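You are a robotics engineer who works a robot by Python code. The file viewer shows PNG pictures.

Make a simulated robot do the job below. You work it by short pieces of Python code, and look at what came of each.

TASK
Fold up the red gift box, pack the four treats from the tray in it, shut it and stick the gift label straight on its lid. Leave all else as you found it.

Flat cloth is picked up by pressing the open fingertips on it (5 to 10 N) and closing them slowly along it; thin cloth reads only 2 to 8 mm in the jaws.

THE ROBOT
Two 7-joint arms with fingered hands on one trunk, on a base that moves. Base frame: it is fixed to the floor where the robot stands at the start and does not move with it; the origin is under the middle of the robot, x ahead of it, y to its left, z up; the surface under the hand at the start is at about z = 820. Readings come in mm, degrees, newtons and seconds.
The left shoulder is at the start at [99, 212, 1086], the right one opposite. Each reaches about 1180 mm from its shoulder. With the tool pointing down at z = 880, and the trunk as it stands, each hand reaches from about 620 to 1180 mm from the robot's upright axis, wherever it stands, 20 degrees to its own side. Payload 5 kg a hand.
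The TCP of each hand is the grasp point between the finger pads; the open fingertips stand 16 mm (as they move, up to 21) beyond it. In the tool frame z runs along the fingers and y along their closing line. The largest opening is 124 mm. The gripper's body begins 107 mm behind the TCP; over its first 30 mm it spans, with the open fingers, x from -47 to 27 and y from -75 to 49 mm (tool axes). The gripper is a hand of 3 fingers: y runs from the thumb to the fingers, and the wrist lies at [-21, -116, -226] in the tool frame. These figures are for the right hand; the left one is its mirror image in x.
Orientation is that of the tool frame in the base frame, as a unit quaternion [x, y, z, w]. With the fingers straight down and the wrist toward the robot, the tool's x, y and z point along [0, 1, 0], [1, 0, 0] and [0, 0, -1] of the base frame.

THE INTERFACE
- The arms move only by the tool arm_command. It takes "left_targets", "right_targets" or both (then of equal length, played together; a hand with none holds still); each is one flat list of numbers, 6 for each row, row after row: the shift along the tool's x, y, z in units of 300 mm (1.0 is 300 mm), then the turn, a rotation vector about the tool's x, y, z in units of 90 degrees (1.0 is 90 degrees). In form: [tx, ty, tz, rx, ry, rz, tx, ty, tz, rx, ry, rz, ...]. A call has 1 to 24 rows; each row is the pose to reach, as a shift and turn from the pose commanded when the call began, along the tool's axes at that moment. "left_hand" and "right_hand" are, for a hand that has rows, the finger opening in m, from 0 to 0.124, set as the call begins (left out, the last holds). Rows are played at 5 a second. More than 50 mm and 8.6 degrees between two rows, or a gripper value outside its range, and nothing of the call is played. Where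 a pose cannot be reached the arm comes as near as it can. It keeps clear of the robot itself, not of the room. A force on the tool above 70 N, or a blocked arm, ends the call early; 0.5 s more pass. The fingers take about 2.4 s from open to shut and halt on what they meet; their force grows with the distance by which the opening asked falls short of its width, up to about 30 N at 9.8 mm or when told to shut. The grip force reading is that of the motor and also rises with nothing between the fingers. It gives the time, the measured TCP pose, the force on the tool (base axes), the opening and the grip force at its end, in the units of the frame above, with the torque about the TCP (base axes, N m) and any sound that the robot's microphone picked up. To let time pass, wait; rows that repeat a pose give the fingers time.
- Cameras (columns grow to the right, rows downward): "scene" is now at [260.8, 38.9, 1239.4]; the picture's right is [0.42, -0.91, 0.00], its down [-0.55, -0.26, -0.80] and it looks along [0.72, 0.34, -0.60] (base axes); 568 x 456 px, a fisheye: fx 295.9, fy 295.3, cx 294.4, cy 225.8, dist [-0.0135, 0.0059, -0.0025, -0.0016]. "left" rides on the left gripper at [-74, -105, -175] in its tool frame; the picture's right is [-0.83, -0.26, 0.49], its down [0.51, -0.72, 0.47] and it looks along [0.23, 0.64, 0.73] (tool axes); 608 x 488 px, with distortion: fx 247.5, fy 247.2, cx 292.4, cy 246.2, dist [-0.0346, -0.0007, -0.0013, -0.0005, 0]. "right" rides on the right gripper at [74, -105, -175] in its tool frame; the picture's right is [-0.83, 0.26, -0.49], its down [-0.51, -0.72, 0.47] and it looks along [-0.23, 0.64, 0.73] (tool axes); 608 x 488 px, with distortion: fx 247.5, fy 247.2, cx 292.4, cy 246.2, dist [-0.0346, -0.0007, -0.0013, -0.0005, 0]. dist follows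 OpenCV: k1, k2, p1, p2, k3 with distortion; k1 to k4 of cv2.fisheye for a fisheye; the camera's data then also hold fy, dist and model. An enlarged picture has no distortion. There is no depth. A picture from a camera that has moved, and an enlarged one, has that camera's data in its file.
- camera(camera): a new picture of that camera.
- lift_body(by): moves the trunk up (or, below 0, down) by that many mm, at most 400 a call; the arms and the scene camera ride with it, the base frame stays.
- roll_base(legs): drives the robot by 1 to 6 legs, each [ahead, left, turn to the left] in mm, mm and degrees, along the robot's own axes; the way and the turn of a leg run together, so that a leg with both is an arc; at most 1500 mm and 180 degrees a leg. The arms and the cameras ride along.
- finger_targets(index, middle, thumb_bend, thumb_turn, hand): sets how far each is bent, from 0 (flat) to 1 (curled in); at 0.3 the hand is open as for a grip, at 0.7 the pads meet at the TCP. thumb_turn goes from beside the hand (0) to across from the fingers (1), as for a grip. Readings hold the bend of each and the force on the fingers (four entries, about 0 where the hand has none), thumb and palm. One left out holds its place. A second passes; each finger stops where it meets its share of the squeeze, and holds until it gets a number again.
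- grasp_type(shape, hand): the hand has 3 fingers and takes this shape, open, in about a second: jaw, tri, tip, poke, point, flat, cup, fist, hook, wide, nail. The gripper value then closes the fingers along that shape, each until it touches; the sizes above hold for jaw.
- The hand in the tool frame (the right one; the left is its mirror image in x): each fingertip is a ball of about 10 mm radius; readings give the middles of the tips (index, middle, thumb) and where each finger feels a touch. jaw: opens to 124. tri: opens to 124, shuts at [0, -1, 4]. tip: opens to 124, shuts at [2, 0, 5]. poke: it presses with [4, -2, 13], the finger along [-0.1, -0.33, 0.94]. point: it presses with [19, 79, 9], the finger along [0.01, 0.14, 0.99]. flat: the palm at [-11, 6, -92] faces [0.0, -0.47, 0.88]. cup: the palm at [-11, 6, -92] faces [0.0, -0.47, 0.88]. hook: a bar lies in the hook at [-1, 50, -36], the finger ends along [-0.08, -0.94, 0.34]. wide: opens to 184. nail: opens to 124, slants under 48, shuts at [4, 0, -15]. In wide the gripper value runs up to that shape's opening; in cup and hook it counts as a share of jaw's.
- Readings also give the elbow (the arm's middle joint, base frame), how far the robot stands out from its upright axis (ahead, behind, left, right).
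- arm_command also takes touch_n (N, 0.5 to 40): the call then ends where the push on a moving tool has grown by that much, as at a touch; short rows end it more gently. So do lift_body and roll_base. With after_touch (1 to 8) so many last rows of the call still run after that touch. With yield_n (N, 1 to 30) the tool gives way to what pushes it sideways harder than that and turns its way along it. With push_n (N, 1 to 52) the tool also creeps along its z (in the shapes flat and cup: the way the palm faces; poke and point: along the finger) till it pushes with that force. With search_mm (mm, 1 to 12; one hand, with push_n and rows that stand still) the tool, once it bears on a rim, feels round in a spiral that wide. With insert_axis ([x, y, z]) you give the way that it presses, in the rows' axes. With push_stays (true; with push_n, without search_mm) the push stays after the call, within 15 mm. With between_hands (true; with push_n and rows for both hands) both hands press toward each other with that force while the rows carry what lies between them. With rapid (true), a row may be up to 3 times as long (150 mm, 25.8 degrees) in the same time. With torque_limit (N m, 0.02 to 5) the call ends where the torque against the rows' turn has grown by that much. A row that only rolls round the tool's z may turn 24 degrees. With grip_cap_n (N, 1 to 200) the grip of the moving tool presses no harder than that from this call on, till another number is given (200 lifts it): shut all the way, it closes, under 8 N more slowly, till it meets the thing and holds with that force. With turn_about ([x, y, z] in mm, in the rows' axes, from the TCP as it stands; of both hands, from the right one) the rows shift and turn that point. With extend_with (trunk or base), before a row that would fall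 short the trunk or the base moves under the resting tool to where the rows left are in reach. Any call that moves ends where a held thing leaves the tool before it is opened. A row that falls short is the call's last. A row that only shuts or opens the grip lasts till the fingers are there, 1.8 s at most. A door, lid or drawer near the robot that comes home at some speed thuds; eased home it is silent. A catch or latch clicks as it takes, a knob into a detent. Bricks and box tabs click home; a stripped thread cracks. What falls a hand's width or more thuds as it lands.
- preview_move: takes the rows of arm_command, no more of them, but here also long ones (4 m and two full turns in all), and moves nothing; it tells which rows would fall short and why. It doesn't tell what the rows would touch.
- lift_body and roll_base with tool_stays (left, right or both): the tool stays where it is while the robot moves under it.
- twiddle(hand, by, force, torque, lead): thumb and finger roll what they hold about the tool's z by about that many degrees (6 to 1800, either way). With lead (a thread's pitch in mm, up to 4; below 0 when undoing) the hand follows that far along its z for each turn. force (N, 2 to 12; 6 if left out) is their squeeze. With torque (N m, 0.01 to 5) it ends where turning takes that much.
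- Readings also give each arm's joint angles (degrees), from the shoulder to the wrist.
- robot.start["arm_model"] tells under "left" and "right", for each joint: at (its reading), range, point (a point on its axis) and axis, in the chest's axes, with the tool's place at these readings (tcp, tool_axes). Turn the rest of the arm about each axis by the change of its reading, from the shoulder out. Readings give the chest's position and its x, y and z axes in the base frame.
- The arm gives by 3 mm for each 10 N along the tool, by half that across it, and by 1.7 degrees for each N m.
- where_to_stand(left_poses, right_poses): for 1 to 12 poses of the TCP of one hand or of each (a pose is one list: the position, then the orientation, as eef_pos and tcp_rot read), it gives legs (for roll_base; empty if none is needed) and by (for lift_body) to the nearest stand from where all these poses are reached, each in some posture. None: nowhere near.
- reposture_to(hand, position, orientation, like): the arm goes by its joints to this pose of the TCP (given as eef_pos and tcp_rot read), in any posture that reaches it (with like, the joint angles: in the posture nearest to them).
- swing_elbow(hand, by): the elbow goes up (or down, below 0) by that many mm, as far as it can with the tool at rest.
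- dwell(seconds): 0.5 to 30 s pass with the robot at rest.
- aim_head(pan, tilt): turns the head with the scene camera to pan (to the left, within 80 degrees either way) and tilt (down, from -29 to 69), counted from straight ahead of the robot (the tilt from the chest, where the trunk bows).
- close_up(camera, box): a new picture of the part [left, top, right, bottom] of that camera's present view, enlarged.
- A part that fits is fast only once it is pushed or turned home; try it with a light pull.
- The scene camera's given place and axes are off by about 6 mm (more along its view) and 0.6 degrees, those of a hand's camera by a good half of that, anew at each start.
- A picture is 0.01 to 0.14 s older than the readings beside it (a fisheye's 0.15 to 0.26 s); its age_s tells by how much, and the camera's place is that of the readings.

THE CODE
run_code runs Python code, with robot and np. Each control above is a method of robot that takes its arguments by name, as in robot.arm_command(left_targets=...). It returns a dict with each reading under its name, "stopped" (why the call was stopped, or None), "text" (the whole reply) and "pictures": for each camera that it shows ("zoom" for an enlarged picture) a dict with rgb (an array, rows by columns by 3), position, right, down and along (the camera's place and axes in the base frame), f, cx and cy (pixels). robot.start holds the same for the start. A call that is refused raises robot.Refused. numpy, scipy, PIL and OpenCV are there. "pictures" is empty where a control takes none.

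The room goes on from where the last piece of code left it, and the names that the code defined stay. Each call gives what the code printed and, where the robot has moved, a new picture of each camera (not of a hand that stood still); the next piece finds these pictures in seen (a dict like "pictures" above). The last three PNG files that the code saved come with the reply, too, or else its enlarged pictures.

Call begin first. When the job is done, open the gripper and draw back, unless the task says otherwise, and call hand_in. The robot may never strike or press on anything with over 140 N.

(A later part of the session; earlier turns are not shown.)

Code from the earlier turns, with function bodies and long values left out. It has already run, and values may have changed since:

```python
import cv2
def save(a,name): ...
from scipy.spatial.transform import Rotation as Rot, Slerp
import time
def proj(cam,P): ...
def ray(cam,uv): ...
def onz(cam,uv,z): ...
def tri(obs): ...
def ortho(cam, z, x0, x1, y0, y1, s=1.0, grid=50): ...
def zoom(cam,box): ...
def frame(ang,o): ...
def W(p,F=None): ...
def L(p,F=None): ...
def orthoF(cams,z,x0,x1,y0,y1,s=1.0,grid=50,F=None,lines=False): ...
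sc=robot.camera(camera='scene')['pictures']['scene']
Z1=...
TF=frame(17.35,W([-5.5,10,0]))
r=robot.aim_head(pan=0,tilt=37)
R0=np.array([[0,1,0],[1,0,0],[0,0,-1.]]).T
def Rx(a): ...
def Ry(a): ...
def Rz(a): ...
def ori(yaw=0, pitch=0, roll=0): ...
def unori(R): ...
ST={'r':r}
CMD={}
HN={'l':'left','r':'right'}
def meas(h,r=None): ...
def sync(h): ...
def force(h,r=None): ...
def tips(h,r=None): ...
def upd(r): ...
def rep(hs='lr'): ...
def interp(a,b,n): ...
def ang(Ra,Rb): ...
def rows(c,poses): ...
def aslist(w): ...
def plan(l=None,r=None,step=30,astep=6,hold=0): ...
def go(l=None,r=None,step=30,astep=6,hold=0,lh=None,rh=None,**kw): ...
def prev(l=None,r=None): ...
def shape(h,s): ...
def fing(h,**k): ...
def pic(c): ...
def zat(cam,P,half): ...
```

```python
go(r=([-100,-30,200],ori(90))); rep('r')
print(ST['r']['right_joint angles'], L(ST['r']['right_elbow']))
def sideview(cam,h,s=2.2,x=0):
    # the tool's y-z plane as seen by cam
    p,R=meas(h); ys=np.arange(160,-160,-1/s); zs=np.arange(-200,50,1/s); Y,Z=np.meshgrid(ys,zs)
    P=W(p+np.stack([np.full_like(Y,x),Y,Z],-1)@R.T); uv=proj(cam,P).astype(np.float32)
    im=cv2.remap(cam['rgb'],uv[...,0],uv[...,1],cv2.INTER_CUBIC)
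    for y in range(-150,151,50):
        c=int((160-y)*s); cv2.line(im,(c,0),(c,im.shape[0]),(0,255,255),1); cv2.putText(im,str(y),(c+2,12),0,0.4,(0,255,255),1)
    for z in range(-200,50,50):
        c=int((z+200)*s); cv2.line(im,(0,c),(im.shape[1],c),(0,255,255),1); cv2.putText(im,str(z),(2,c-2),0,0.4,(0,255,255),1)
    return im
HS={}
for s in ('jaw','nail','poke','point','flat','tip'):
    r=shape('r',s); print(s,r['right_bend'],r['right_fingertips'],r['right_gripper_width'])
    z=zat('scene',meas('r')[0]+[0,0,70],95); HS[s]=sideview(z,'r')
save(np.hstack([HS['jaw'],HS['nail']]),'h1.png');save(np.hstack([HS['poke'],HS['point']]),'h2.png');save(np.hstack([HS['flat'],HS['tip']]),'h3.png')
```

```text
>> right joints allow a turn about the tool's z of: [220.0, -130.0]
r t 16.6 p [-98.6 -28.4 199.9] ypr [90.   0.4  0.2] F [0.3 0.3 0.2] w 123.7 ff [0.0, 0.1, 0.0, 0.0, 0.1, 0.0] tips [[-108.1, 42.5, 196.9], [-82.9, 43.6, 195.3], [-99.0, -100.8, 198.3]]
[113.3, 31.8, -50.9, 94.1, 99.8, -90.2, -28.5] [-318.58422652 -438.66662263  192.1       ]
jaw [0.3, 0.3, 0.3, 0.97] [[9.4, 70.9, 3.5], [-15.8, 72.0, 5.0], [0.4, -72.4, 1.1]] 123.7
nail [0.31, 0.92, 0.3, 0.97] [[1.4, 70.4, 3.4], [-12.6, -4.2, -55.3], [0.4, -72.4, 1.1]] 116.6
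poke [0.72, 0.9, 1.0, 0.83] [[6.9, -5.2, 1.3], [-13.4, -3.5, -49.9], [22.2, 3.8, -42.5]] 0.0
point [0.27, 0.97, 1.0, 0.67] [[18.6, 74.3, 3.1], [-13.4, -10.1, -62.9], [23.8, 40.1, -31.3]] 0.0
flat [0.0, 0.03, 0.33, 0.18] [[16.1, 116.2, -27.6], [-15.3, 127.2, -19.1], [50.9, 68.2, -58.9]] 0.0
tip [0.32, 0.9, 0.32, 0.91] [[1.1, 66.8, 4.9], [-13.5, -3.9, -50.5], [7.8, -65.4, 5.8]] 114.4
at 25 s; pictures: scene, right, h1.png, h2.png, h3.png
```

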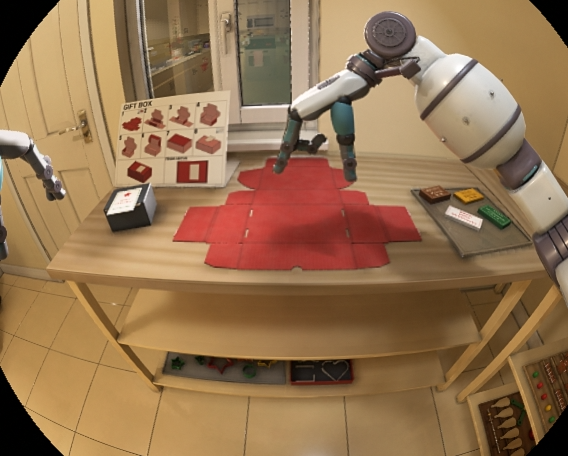

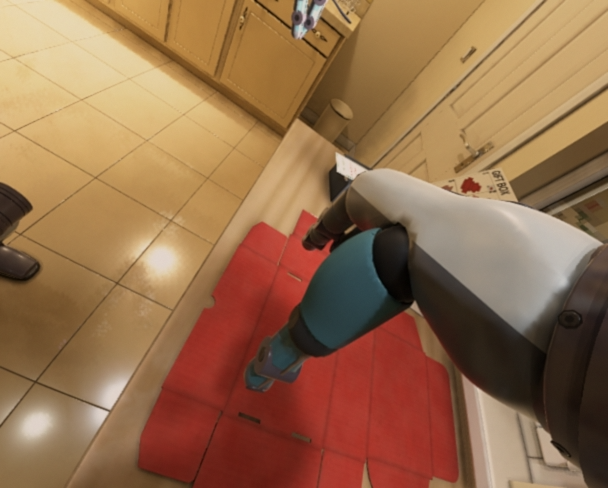

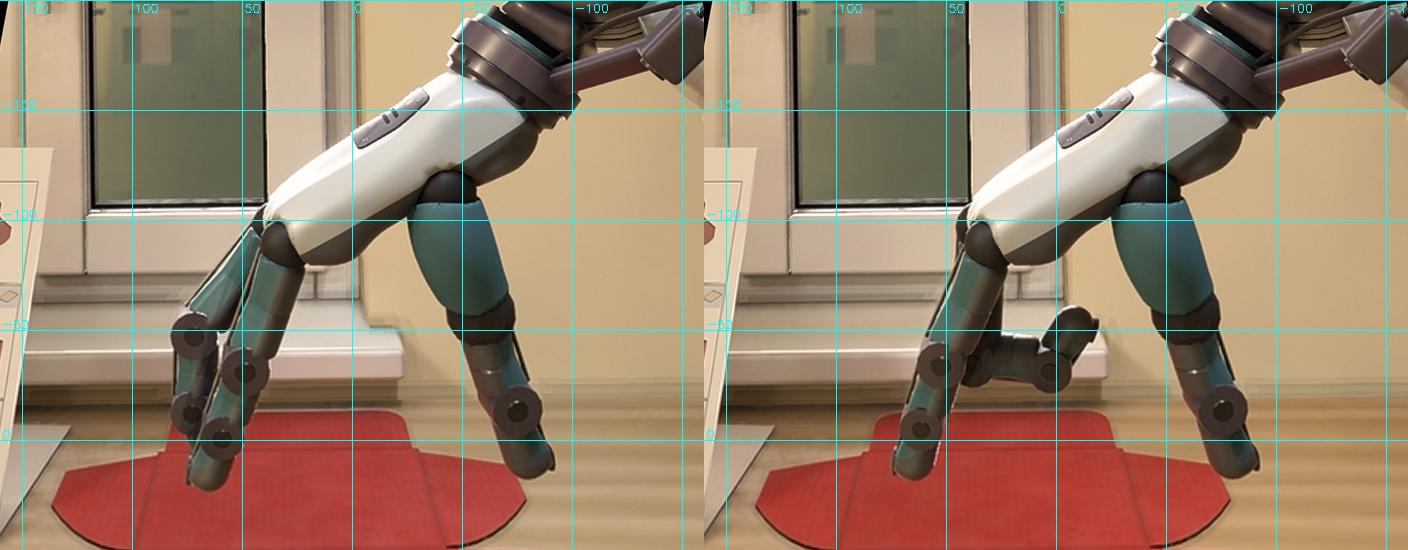

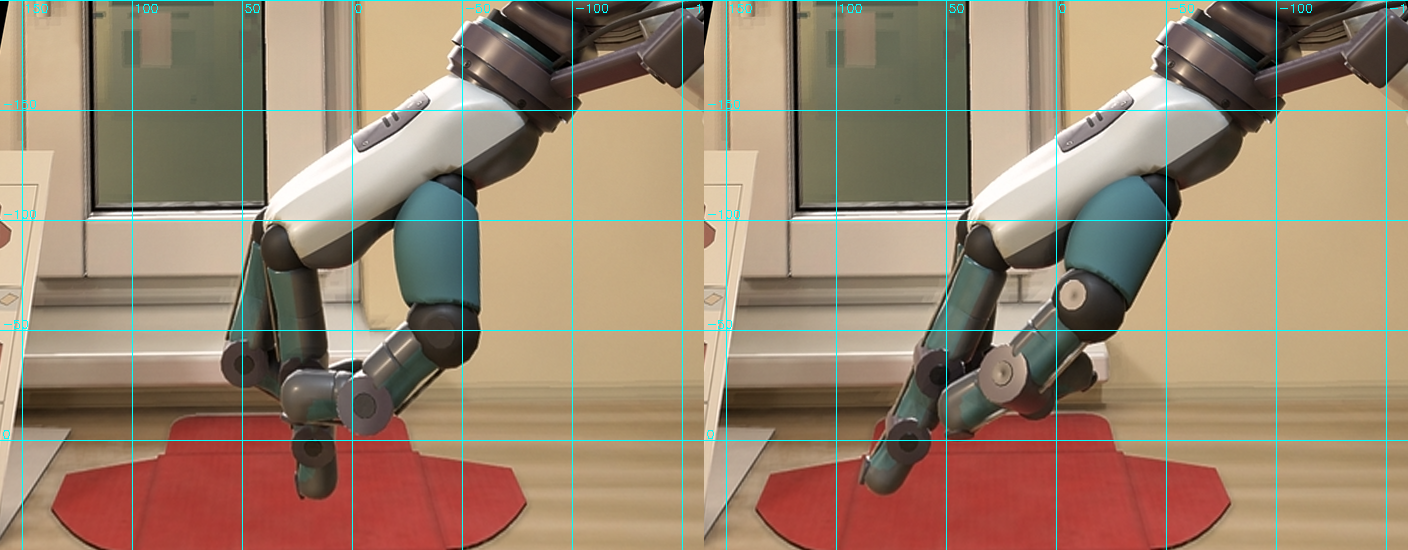

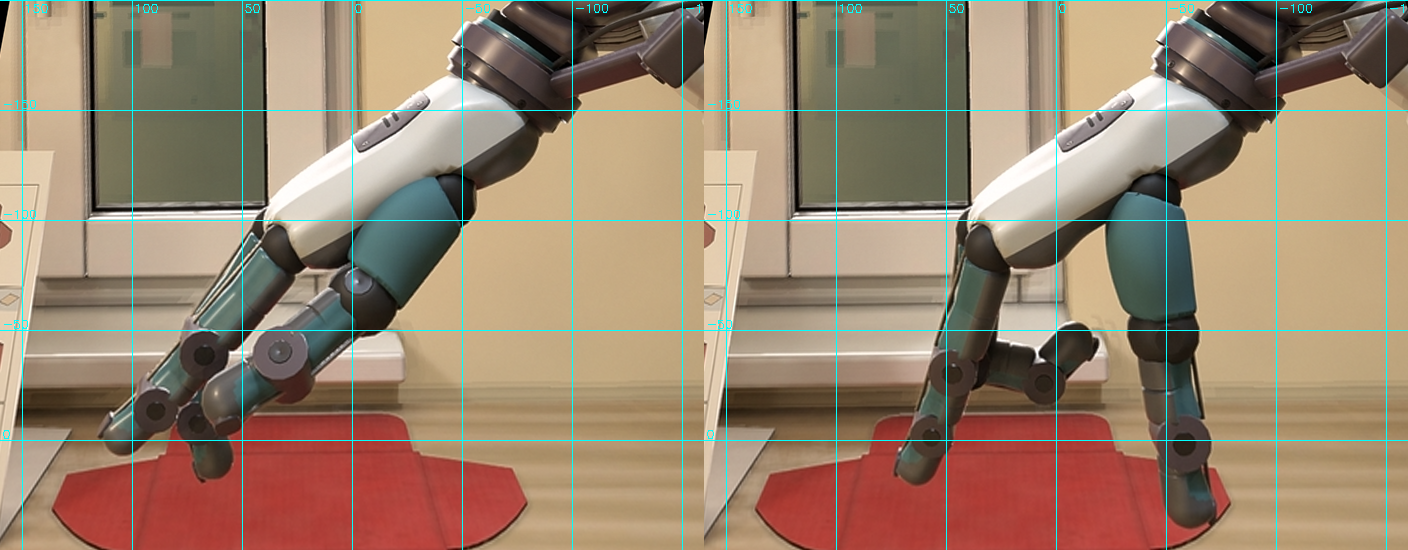

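```python
def dwell(s=0.5): return upd(robot.dwell(seconds=s))
def grip(h,w,n=3,**kw):
    a={HN[h]+'_targets':[0.0]*6*n,HN[h]+'_hand':w/1000}; a.update(kw)
    return upd(robot.arm_command(**a))
def sv2(cam,h,y0,y1,z0,z1,s=5,x=0,g=10):
    p,R=meas(h); ys=np.arange(y1,y0,-1/s); zs=np.arange(z0,z1,1/s); Y,Z=np.meshgrid(ys,zs)
    P=W(p+np.stack([np.full_like(Y,x),Y,Z],-1)@R.T); uv=proj(cam,P).astype(np.float32)
    im=cv2.remap(cam['rgb'],uv[...,0],uv[...,1],cv2.INTER_CUBIC); im=(255*(im/255.)**0.6).astype(np.uint8)
    for t in ST['r'][HN[h]+'_fingertips']:
        cv2.circle(im,(int((y1-t[1])*s),int((t[2]-z0)*s)),int(10*s),(0,255,0),1)
    for y in range(y0,y1,g):
        c=int((y1-y)*s); cv2.line(im,(c,0),(c,8),(0,255,255),1); cv2.putText(im,str(y),(c-8,20),0,0.35,(0,255,255),1)
    for z in range(z0,z1,g):
        c=int((z-z0)*s); cv2.line(im,(0,c),(8,c),(0,255,255),1); cv2.putText(im,str(z),(10,c+3),0,0.35,(0,255,255),1)
    return im
shape('r','nail'); dwell(1); ims=[]
for w in (70,48,25,0):
    grip('r',w); r=dwell(1); print(w,r['right_bend'],r['right_fingertips'],r['right_gripper_width'])
    z=zat('scene',meas('r')[0]+[0,0,20],45); ims.append(sv2(z,'r',-70,70,-70,30))
save(np.vstack([np.hstack(ims[:2]),np.hstack(ims[2:])]),'h1.png')
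ims=[]
for s in ('poke','point','flat','hook'):
    shape('r',s); r=dwell(1.5); print(s,r['right_bend'],r['right_fingertips'],r['right_gripper_width'])
    z=zat('scene',meas('r')[0]+[0,0,70],95); ims.append(sideview(z,'r'))
save(np.vstack([np.hstack(ims[:2]),np.hstack(ims[2:])]),'h2.png')
```

```text
>> right joints allow a turn about the tool's z of: [220.0, -130.0]
70 [0.47, 0.93, 0.49, 1.0] [[0.2, 45.0, 3.6], [-13.1, -4.2, -55.8], [-1.4, -46.3, 2.9]] 70.9
  >> right joints allow a turn about the tool's z of: [220.0, -130.0]
48 [0.64, 0.93, 0.44, 1.0] [[3.2, 33.5, -14.8], [-13.3, -4.1, -57.1], [3.0, -35.1, -15.7]] 48.0
  >> right joints allow a turn about the tool's z of: [220.0, -130.0]
25 [0.71, 0.93, 0.5, 1.0] [[3.3, 22.7, -13.5], [-12.9, -3.7, -55.6], [3.2, -24.2, -15.9]] 24.9
  >> right joints allow a turn about the tool's z of: [220.0, -130.0]
0 [0.76, 1.0, 0.54, 1.0] [[7.0, 6.2, -14.0], [-13.0, -3.1, -71.6], [2.0, -9.6, -17.2]] 0.1
poke [0.71, 0.93, 1.0, 1.0] [[2.9, 0.6, 4.6], [-13.3, -3.8, -55.9], [8.2, -4.1, -50.6]] 0.1
point [0.28, 1.0, 1.0, 0.87] [[19.4, 78.9, 0.6], [-14.6, -8.6, -68.9], [23.6, 38.3, -33.8]] 0.1
flat [0.0, 0.0, 0.7, 0.0] [[16.8, 117.9, -30.2], [-15.5, 131.2, -23.6], [50.8, 69.4, -57.9]] 119.0
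hook [0.59, 0.52, 0.78, 0.13] [[11.4, 42.4, -18.9], [-13.9, 46.7, -13.0], [62.5, 58.8, -50.5]] 39.8
at 52 s; pictures: scene, right, h1.png, h2.png
```

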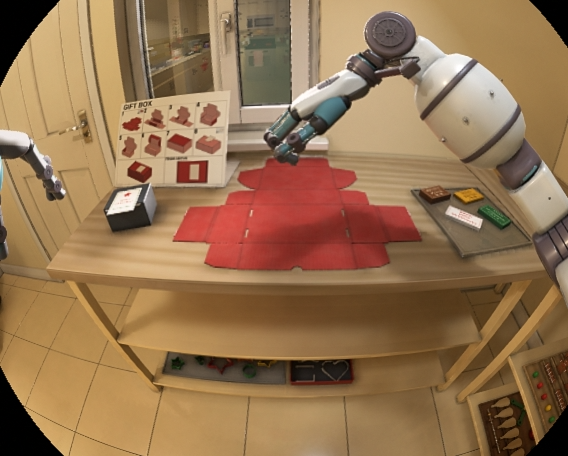

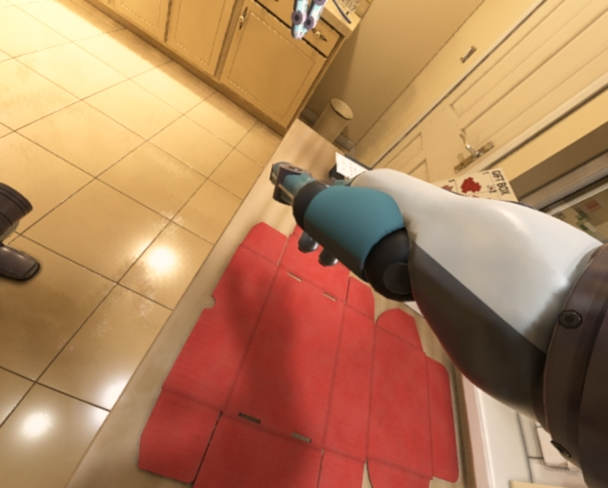

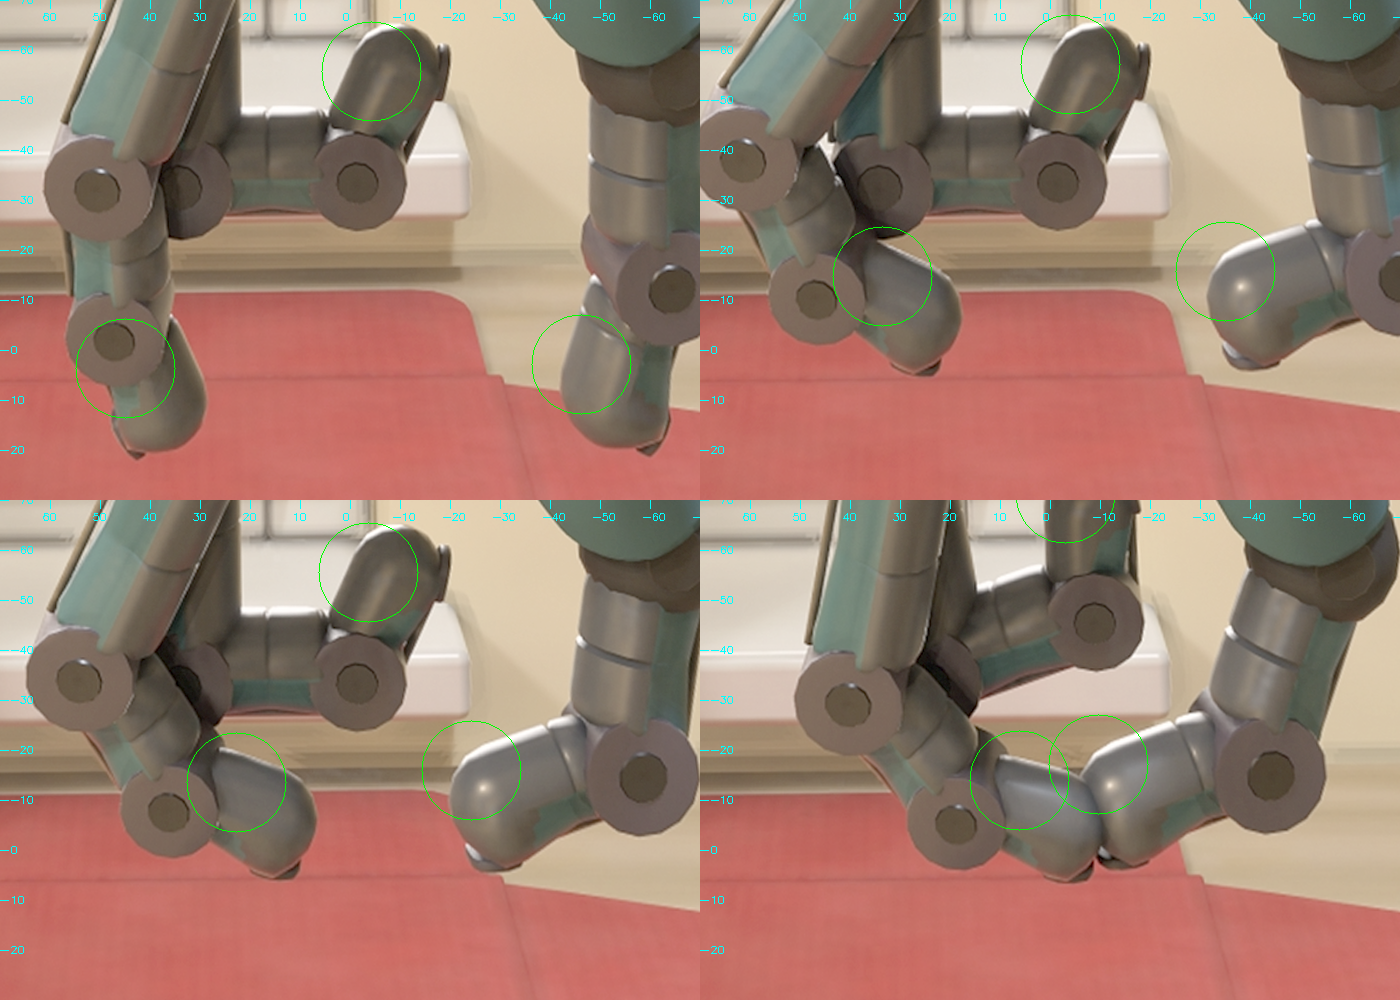

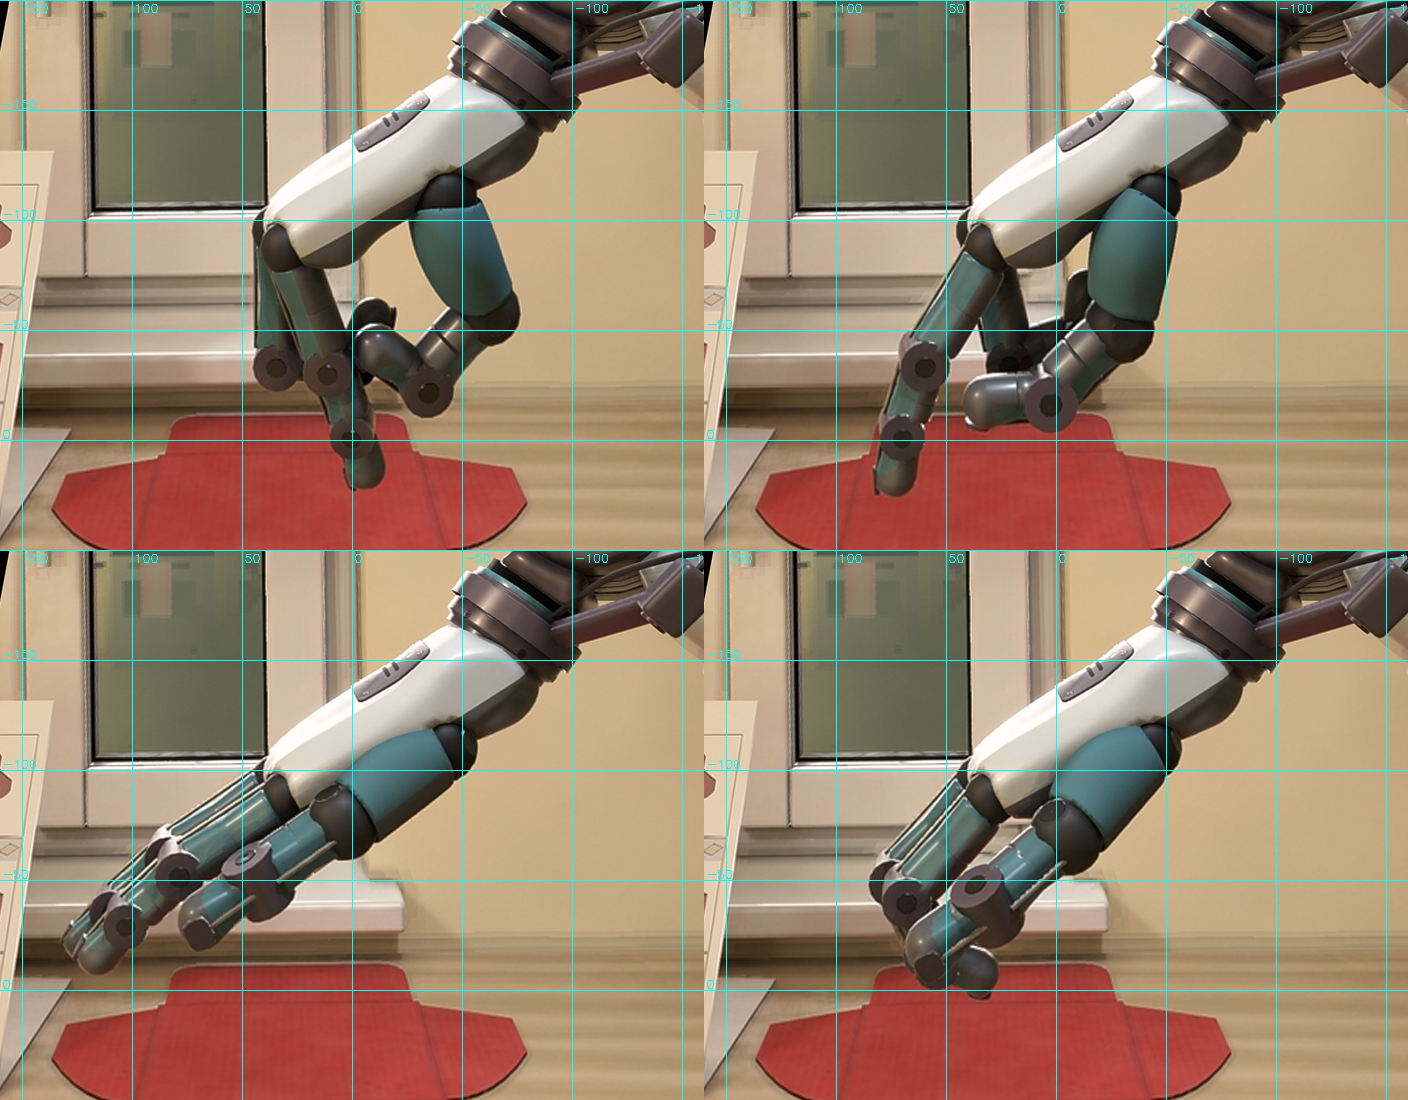

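```python
shape('r','jaw')
go(r=([-250,-200,230],ori(20,10)))
FE={'s1':[46,115.5,3],'s2':[-41,115.5,3],'s3':[41,-115.5,3],'s4':[-41,-115.5,3]}
FE['s1'][0]=41
CO={'lf':[-73,290,3],'lb':[69,290,3],'rf':[-71,-292,3],'rb':[72,-292,3],'fl':[-157,120,3],'fr':[-157,-119,3],'wl':[272,182,3],'wr':[276,-183,3]}
def redness(im):
    a=im.astype(np.float32)+1; return (a[...,0]-a[...,1])/(a[...,0]+a[...,1])
CAL=[]
def collect(camn,feats):
    c=pic(camn); h,w=c['rgb'].shape[:2]; out={}
    for k,P in feats.items():
        uv=proj(c,W(P)); d=np.linalg.norm(W(P)-c['position']); half=max(25,int(45*c['f']/d))
        if half<uv[0]<w-half and half<uv[1]<h-half:
            out[k]=zoom(camn,[uv[0]-half,uv[1]-half,uv[0]+half,uv[1]+half])
    CAL.append((camn,c,out)); return out
ALL={**FE,**CO}
t0=time.time(); o=collect('scene',ALL); print(time.time()-t0)
save(np.vstack([np.hstack([cv2.resize(o[k]['rgb'],(284,284)) for k in list(o)[i:i+4]]) for i in (0,4,8)]),'c.png')
r=upd(robot.lift_body(by=180)); sync('l'); sync('r'); rep(); print(r['chest position'],r['chest axes'],L(r['chest position']))
```

```text
>> right joints allow a turn about the tool's z of: [110.0, -220.0]
9.766065120697021
l t 58.6 p [-324.1  387.5  433.6] ypr [ 0.1 -0.2  0.1] F [ 1.  -0.2  0.1] w 123.5 ff [0.0, 0.0, 0.1, 0.1, 0.1, 0.1] tips [[-253.4, 378.0, 428.4], [-252.3, 404.0, 427.8], [-396.4, 387.2, 431.9]]
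r t 58.6 p [-248.8 -199.7  409.2] ypr [20.1 10.   0.1] F [-0.4  1.  -0.4] w 120.2 ff [0.0, 0.0, 0.0, 0.0, 0.0, 0.1] tips [[-184.2, -168.4, 417.8], [-175.8, -189.3, 416.8], [-316.3, -223.8, 394.3]]
[106.5, -174.6, 1271.5] [[0.8637, 0.2707, -0.4251], [-0.2991, 0.9542, 0.0], [0.4056, 0.1271, 0.9052]] [-785.47518705    1.80502343  451.5       ]
at 59 s; pictures: scene, right, left, c.png
```

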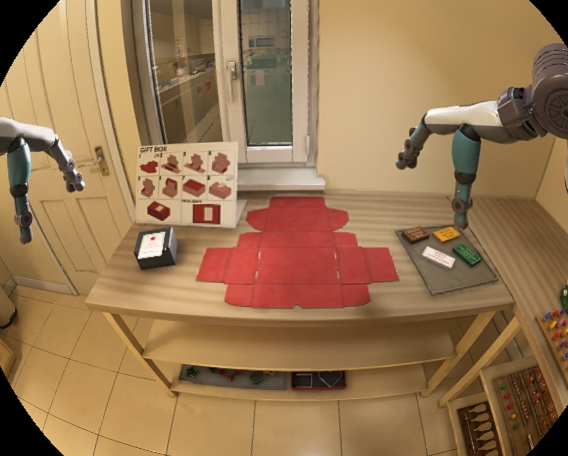

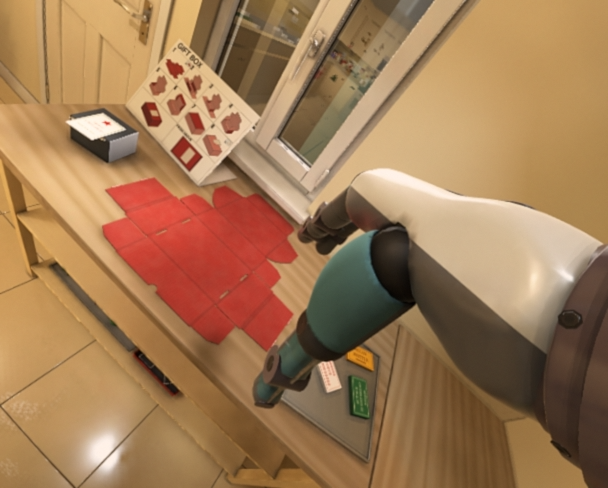

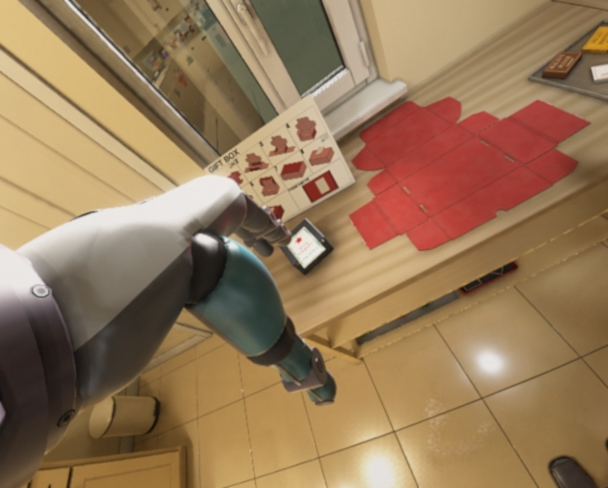

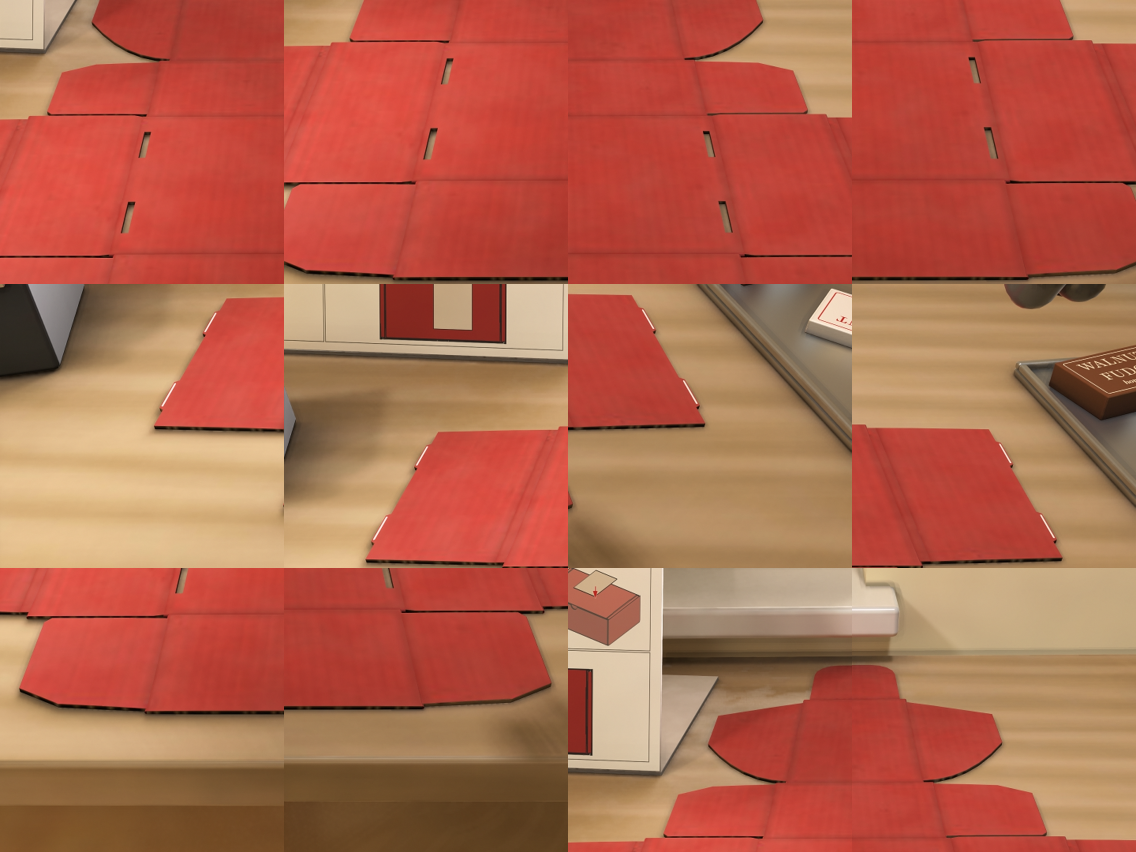

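```python
for pan,tilt in ((0,50),(28,35),(-28,60)):
    upd(robot.aim_head(pan=pan,tilt=tilt)); dwell(0.5); collect('scene',ALL)
upd(robot.aim_head(pan=0,tilt=45))
shape('r','poke'); shape('l','poke')
PR=[([-200,-150,200],ori(0,0)),([-60,-300,150],ori(60,0)),([60,-200,170],ori(100,0)),([-250,-20,150],ori(-20,25)),([-150,-130,300],ori(20,-15))]
for p in PR: print(prev(r=p))
```

```text
every row is in reach
right fingertips at the last pose, as now bent (base frame): [[711.0, -139.0, 1017.0], [710.0, -158.0, 1077.0], [704.0, -138.0, 1071.0]]
every row is in reach
right fingertips at the last pose, as now bent (base frame): [[884.0, -243.0, 967.0], [900.0, -253.0, 1028.0], [880.0, -248.0, 1021.0]]
every row is in reach
right fingertips at the last pose, as now bent (base frame): [[968.0, -115.0, 988.0], [987.0, -112.0, 1048.0], [968.0, -122.0, 1042.0]]
right hand would fall short: row 1 (row 1: joint 4 at its end (1 is at the shoulder); short by 180.0 mm and 24.0 degrees; another posture of the arm reaches the last pose; with extend_with the robot looks for a place from which the rows are in reach)
right fingertips at the last pose, as now bent (base frame): [[628.0, -30.0, 969.0], [596.0, -46.0, 1020.0], [600.0, -26.0, 1015.0]]
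every row is in reach
right fingertips at the last pose, as now bent (base frame): [[750.0, -106.0, 1117.0], [768.0, -114.0, 1177.0], [754.0, -98.0, 1171.0]]
at 69 s; pictures: scene, right, left, 146_zoom.png, 147_zoom.png, 148_zoom.png
```

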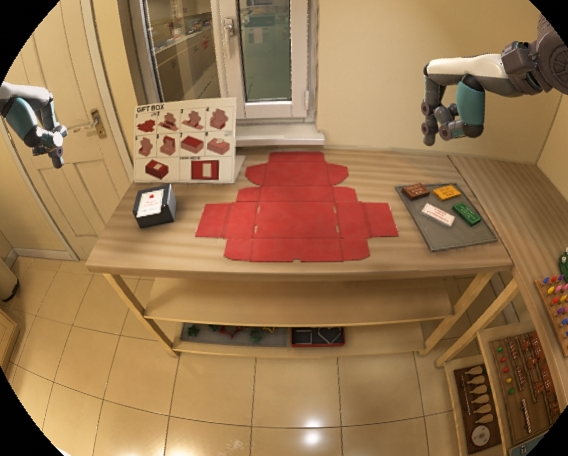

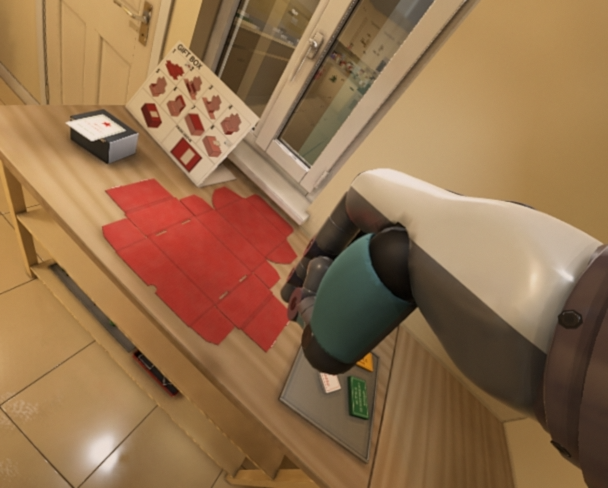

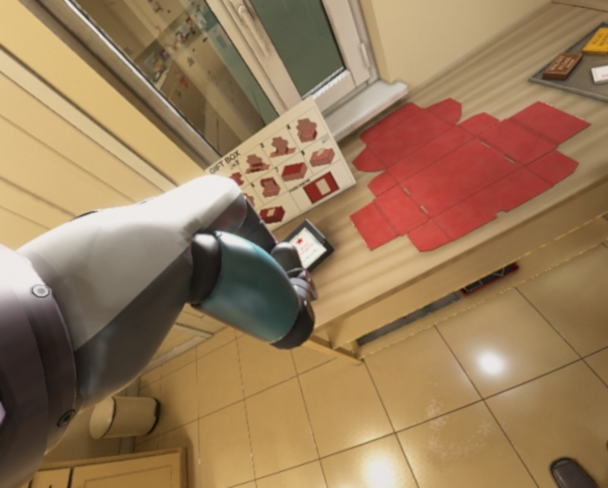

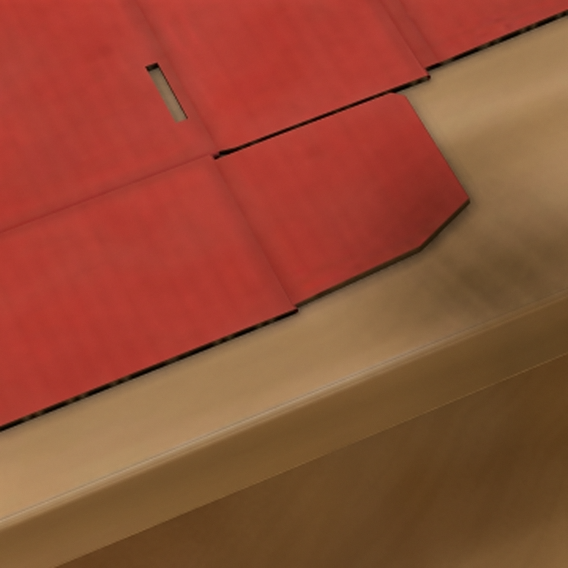

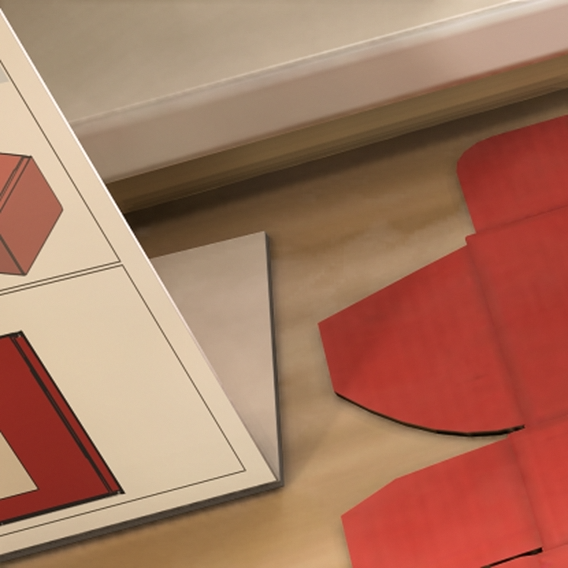

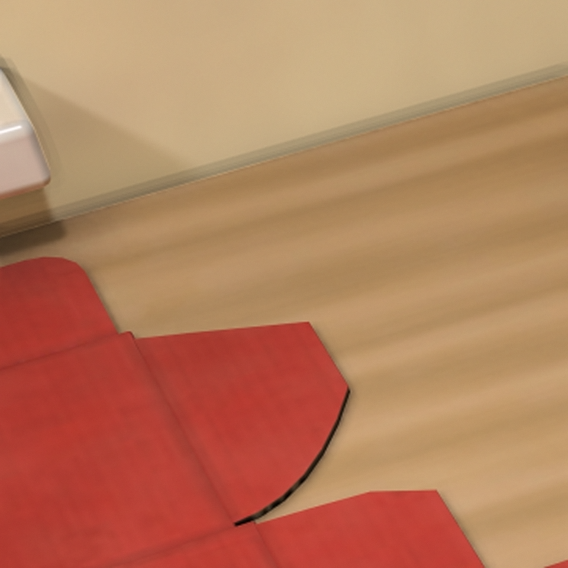

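```python
def blank(): save(np.zeros((8,8,3),np.uint8),'n.png')
PRy=[([-150,-130,300],20,-15),([-200,-150,200],0,0),([-160,-120,120],-15,10),([-60,-300,150],60,0),([30,-200,170],100,0)]
for p,y,pt in PRy:
    t=prev(r=(p,ori(y,pt)))
    if 'every row' not in t: print(p,t); continue
    go(r=(p,ori(y,pt))); dwell(0.6); o=collect('right',ALL); print(p,len(o),ST['r']['right_joint angles'])
go(r=([-200,-300,250],ori(20,0)))
for p,y,pt in PRy:
    p=[p[0],-p[1],p[2]]
    t=prev(l=(p,ori(-y,pt)))
    if 'every row' not in t: print(p,t); continue
    go(l=(p,ori(-y,pt))); dwell(0.6); o=collect('left',ALL); print(p,len(o),ST['r']['left_joint angles'])
go(l=([-200,300,250],ori(-20,0)))
blank()
```

```text
>> right joints allow a turn about the tool's z of: [150.0, -190.0]
[-150, -130, 300] 12 [96.9, 41.1, -52.2, 110.1, 69.7, -101.6, 38.3]
  >> right joints allow a turn about the tool's z of: [90.0, -240.0]
[-200, -150, 200] 11 [83.3, 50.3, -55.0, 130.1, 45.4, -95.5, 64.4]
  >> right joints allow a turn about the tool's z of: [20.0, -260.0]
[-160, -120, 120] 9 [77.6, 42.4, -63.8, 126.2, 19.3, -99.4, 78.9]
  >> right joints allow a turn about the tool's z of: [190.0, -140.0]
[-60, -300, 150] 12 [88.6, 56.7, -59.6, 90.2, 95.4, -65.9, -34.2]
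  >> right joints allow a turn about the tool's z of: [250.0, -80.0]
[30, -200, 170] 12 [99.6, 31.1, -61.5, 55.8, 104.0, -91.0, -77.0]
  >> right joints allow a turn about the tool's z of: [130.0, -200.0]
  >> left joints allow a turn about the tool's z of: [110.0, -60.0]
[-150, 130, 300] 12 [-25.8, 139.6, 52.5, 110.3, 99.1, -54.9, 43.3]
  >> left joints allow a turn about the tool's z of: [40.0, -90.0]
[-200, 150, 200] 11 [-30.6, 133.9, 47.8, 130.1, 56.2, -59.3, 94.6]
  >> left joints allow a turn about the tool's z of: [70.0, -40.0]
[-160, 120, 120] 9 [-46.6, 143.5, 52.0, 125.8, 38.5, -76.7, 119.1]
  >> left joints allow a turn about the tool's z of: [120.0, -30.0]
[-60, 300, 150] 12 [-46.5, 124.9, 55.5, 90.3, 127.8, -40.7, -45.8]
  >> left joints allow a turn about the tool's z of: [0.0, -150.0]
[30, 200, 170] 12 [-66.4, 146.7, 86.5, 56.2, 128.0, -78.5, -82.3]
  >> left joints allow a turn about the tool's z of: [200.0, -140.0]
at 102 s; pictures: scene, right, left, n.png
```

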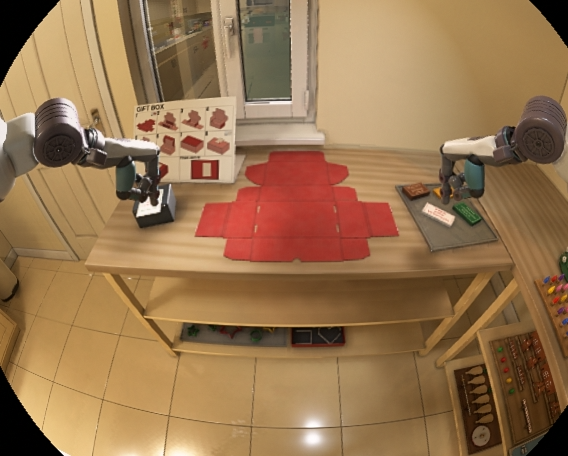

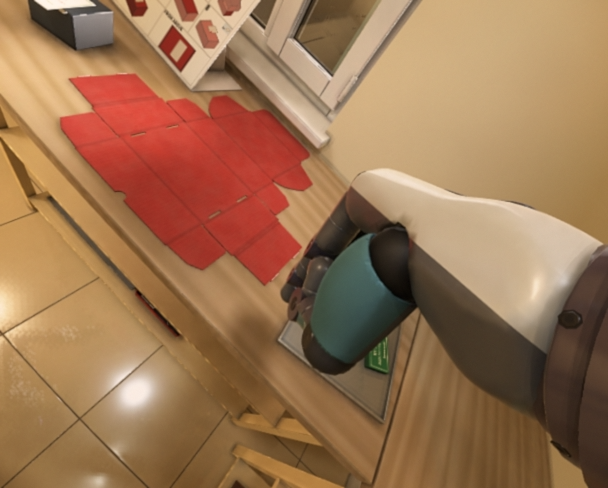

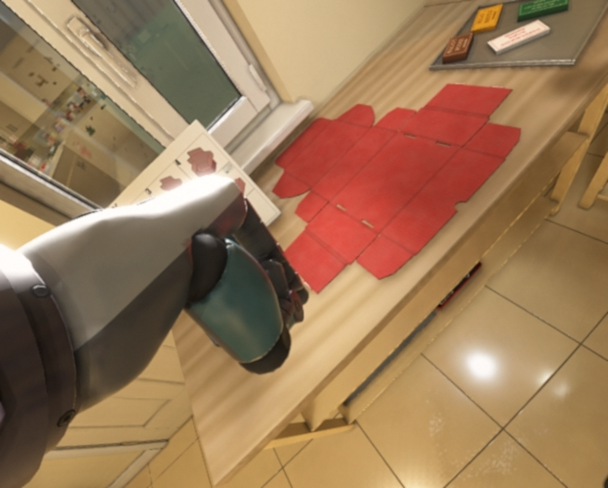

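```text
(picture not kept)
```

```python
_upd_old=upd
def upd(r):
    ST['r']=r
    for line in r['text'].split('\n'):
        k=line.split(':')[0]
        if 'joints allow' in k: continue
        if not(k.startswith('left_') or k.startswith('right_') or k in ('time','trunk travel left (down, up)','robot x, y, heading','stands out','chest position','chest axes','head pan, tilt')): print('  >>',line)
    return r
from scipy import ndimage as ndi
from scipy.optimize import least_squares
def feat(z,k,P,s=5,H=24):
    im=orthoF(z,P[2],P[0]-H,P[0]+H,P[1]-H,P[1]+H,s,grid=0) if k[0]!='s' else orthoF(z,P[2],P[0]-32,P[0]+32,P[1]-32,P[1]+32,s,grid=0)
    if k[0]=='s': H=32
    a=im.astype(np.float32); rd=ndi.gaussian_filter(a[...,0]-1.25*a[...,1],1.0)
    hi=np.percentile(rd,90); m=rd>0.62*hi
    q=None
    if k[0]=='s':
        lab,n=ndi.label(~m); best=None
        for i in range(1,n+1):
            yy,xx=np.nonzero(lab==i); A=len(yy)/s/s
            if 70<A<260 and yy.min()>0 and xx.min()>0 and yy.max()<m.shape[0]-1 and xx.max()<m.shape[1]-1 and 25<np.ptp(yy)/s<40 and np.ptp(xx)/s<9:
                best=(xx.mean(),yy.mean())
        q=best
    elif k in('lf','lb','rf','rb','wl','wr'):
        lab,n=ndi.label(m)
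        if n:
            sz=ndi.sum(m,lab,range(1,n+1)); mm=lab==(np.argmax(sz)+1); yy,xx=np.nonzero(mm)
            sx=-1 if 'l' in k else 1; sy=1 if k[1]=='f' else -1
            j=np.argmax(sx*xx+sy*yy); q0=np.array([xx[j],yy[j]],float)
            cs=max(cv2.findContours(mm.astype(np.uint8),cv2.RETR_EXTERNAL,cv2.CHAIN_APPROX_NONE)[0],key=len)[:,0].astype(float)
            d=cs-q0; dist=np.linalg.norm(d,axis=1); sel=(dist>2*s)&(dist<11*s)
            A=cs[sel&(abs(d[:,0])>abs(d[:,1]))]; B=cs[sel&(abs(d[:,0])<abs(d[:,1]))]
            if len(A)>20 and len(B)>20 and 8*s<q0.min() and q0.max()<(2*H-8)*s and hi>40:
                pa=np.polyfit(A[:,0],A[:,1],1); pb=np.polyfit(B[:,1],B[:,0],1)
                x=(pb[0]*pa[1]+pb[1])/(1-pb[0]*pa[0]); q=(x+0.5*sx,pa[0]*x+pa[1]+0.5*sy)
    if q is None: return None,im
    cv2.circle(im,(int(q[0]),int(q[1])),4,(0,255,0),1)
    Q=np.array([P[0]+H-q[1]/s,P[1]+H-q[0]/s,P[2]])
    return ray(z,proj(z,W(Q))),im
OBS=[]; tiles=[]
keys=['s1','s2','s3','s4','lf','lb','rf','rb','wl','wr']
for i,(cn,c,o) in enumerate(CAL):
    row=[]
    for k in keys:
        d,im=feat(o[k],k,ALL[k]) if k in o else (None,np.zeros((80,80,3),np.uint8))
        if d is not None: OBS.append((i,cn,k,o[k],d))
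        row.append(cv2.resize(im,(80,80),interpolation=cv2.INTER_AREA)//(1 if d is not None else 3))
    tiles.append(np.hstack(row))
save(np.vstack(tiles),'c.png'); print(len(OBS))
cn_i={'scene':0,'left':1,'right':2}
def camR(c): return np.array([c['right'],c['down'],c['along']]).T
def resid(x):
    out=[]
    for i,cn,k,z,d in OBS:
        o=x[6*cn_i[cn]:6*cn_i[cn]+6]; R=camR(z); P=W(x[18+3*keys.index(k):21+3*keys.index(k)])
        pos=z['position']+R@o[:3]; dd=R@Rot.from_rotvec(o[3:]/1000).apply(R.T@d)
        out+=list(np.cross(P-pos,dd))
    pri=np.concatenate([np.r_[x[6*j:6*j+3]/8,x[6*j+3:6*j+6]/12] for j in range(3)])*0.5
    return np.r_[out,pri]
x0=np.r_[np.zeros(18),np.concatenate([ALL[k] for k in keys])]
sol=least_squares(resid,x0,loss='soft_l1',f_scale=0.7)
print(sol.x[:18].reshape(3,6).round(1)); print(dict(zip(keys,sol.x[18:].reshape(-1,3).round(1).tolist())))
e=np.linalg.norm(resid(sol.x)[:-18].reshape(-1,3),axis=1); print(np.percentile(e,[50,80,95,100]))
for i in range(len(CAL)): print(i,CAL[i][0],np.round([e[j] for j,o in enumerate(OBS) if o[0]==i],1))
```

```text
83
[[-3.2  2.7  0.  11.  -9.9  5. ]
 [-3.5 -0.5 -1.5 -3.5  3.5 -0.9]
 [-4.2  1.4  4.5 -4.  -1.3 -0.9]]
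{'s1': [51.9, 125.8, 1.2], 's2': [-31.4, 125.8, 1.2], 's3': [51.6, -107.5, 1.4], 's4': [-31.3, -107.6, 1.0], 'lf': [-62.7, 302.9, 1.4], 'lb': [84.4, 303.2, 0.2], 'rf': [-62.6, -285.0, 1.0], 'rb': [82.7, -284.6, 1.5], 'wl': [302.5, 196.3, -4.6], 'wr': [292.9, -176.5, 1.0]}
[ 0.49013153  1.09130035  1.54117383 13.06903778]
0 scene [0.  0.2 0.3 0.4 0.3 0.2 0.7 0.7 0.6 0.5]
1 scene [0.2 0.2 0.3 0.3 0.2 0.1 0.3 0.4 0.2 0.3]
2 scene [0.1 0.2 0.2 0.2 0.4 0.  0.1 0.2 0.3 0.6]
3 scene [0.1 0.  0.3 0.3 0.2 0.1 0.3 0.2 0.5 0.3]
4 right [0.8]
5 right [0.7 0.4]
6 right [1.4 1.4]
7 right [0.1 0.4]
8 right [0.2 0.8 0.5 0.8]
9 left [0.8 0.8 1.1 0.6 0.6 1.3 1.6]
10 left [1.3 1.4 1.7 1.3 1.6]
11 left [1.6 1.4 1.1 1.1 0.7 1.3]
12 left [0.9 1.  0.5 1.3 0.9 1.2 0.5 0.9]
13 left [ 0.4  0.2  0.5  0.5  0.  13.1]
at 102 s; pictures: c.png
```

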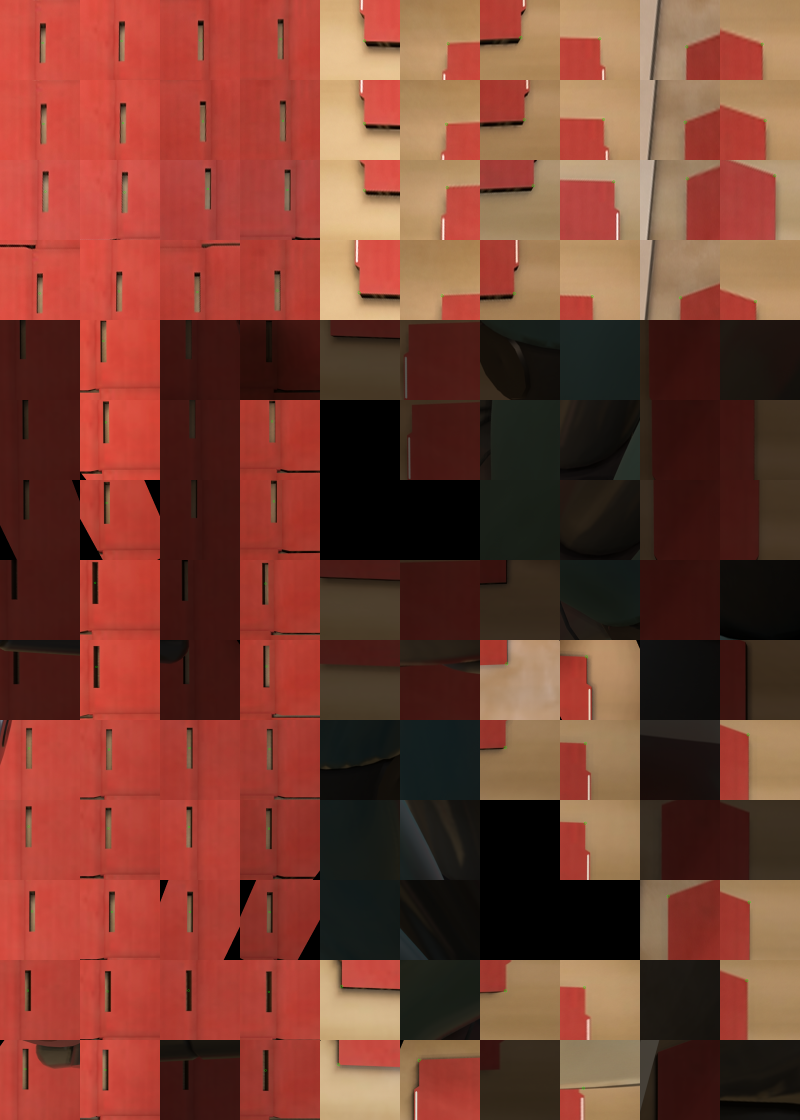

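```python
COFF=sol.x[:18].reshape(3,6).copy()
def fixcam(c,cn):
    o=COFF[cn_i[cn]]; R=camR(c); R2=R@Rot.from_rotvec(o[3:]/1000).as_matrix()
    d=dict(c); d['position']=c['position']+R@o[:3]; d['right'],d['down'],d['along']=R2.T; return d
FP=dict(zip(keys,sol.x[18:].reshape(-1,3))); FP['wl']=np.array([293,195,1.])
for it in range(2):
    OBS=[]
    for i,(cn,c,o) in enumerate(CAL):
        for k in keys:
            if k not in o: continue
            zf=fixcam(o[k],cn); d,im=feat(zf,k,FP[k])
            if d is not None and np.linalg.norm(np.cross(W(FP[k])-zf['position'],d))<6:
                OBS.append((i,cn,k,o[k],camR(o[k])@camR(zf).T@d))
    sol=least_squares(resid,np.r_[COFF.ravel(),np.concatenate([FP[k] for k in keys])],loss='soft_l1',f_scale=0.7)
    COFF=sol.x[:18].reshape(3,6).copy(); FP=dict(zip(keys,sol.x[18:].reshape(-1,3)))
print(len(OBS)); print(COFF.round(1)); print({k:v.round(1).tolist() for k,v in FP.items()})
e=np.linalg.norm(resid(sol.x)[:-18].reshape(-1,3),axis=1); print(np.percentile(e,[50,80,95,100]))
def pic(c): return fixcam(robot.camera(camera=c)['pictures'][c],c)
def zoom(cam,box): return fixcam(robot.close_up(camera=cam,box=[int(round(b)) for b in box])['pictures']['zoom'],cam)
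cen=np.mean([FP[k] for k in keys[:4]],0); print(cen, np.degrees(np.arctan2((FP['s1']+FP['s2']-FP['s3']-FP['s4'])[0],(FP['s1']+FP['s2']-FP['s3']-FP['s4'])[1])))
TF=frame(17.35,W([cen[0],cen[1],0])); sync('l'); sync('r')
Z=[zat('scene',p,h) for p,h in (([80,0,0],110),([0,200,0],45),([0,-200,0],45),([-60,0,0],50),([230,0,0],55))]
save(orthoF(Z,1.2,-230,470,-350,350,1.6),'o1.png')
```

```text
108
[[ -2.7   2.5  -1.   12.  -10.3   4.7]
 [ -4.2  -0.9  -2.4  -2.9   3.5  -1. ]
 [ -2.3   0.1   2.9  -6.8  -3.3  -0.6]]
{'s1': [52.3, 125.7, 2.3], 's2': [-31.1, 125.7, 2.2], 's3': [52.1, -107.7, 2.5], 's4': [-31.0, -107.9, 2.1], 'lf': [-62.5, 302.9, 2.4], 'lb': [84.1, 303.1, 1.8], 'rf': [-62.5, -285.1, 2.2], 'rb': [84.2, -285.4, 1.8], 'wl': [294.7, 194.8, 1.8], 'wr': [294.9, -177.1, 1.8]}
[0.44266191 1.05295932 1.52250597 2.14200382]
[10.56685678  8.92352745  2.25197679] 0.010221720946789208
at 102 s; pictures: o1.png
```

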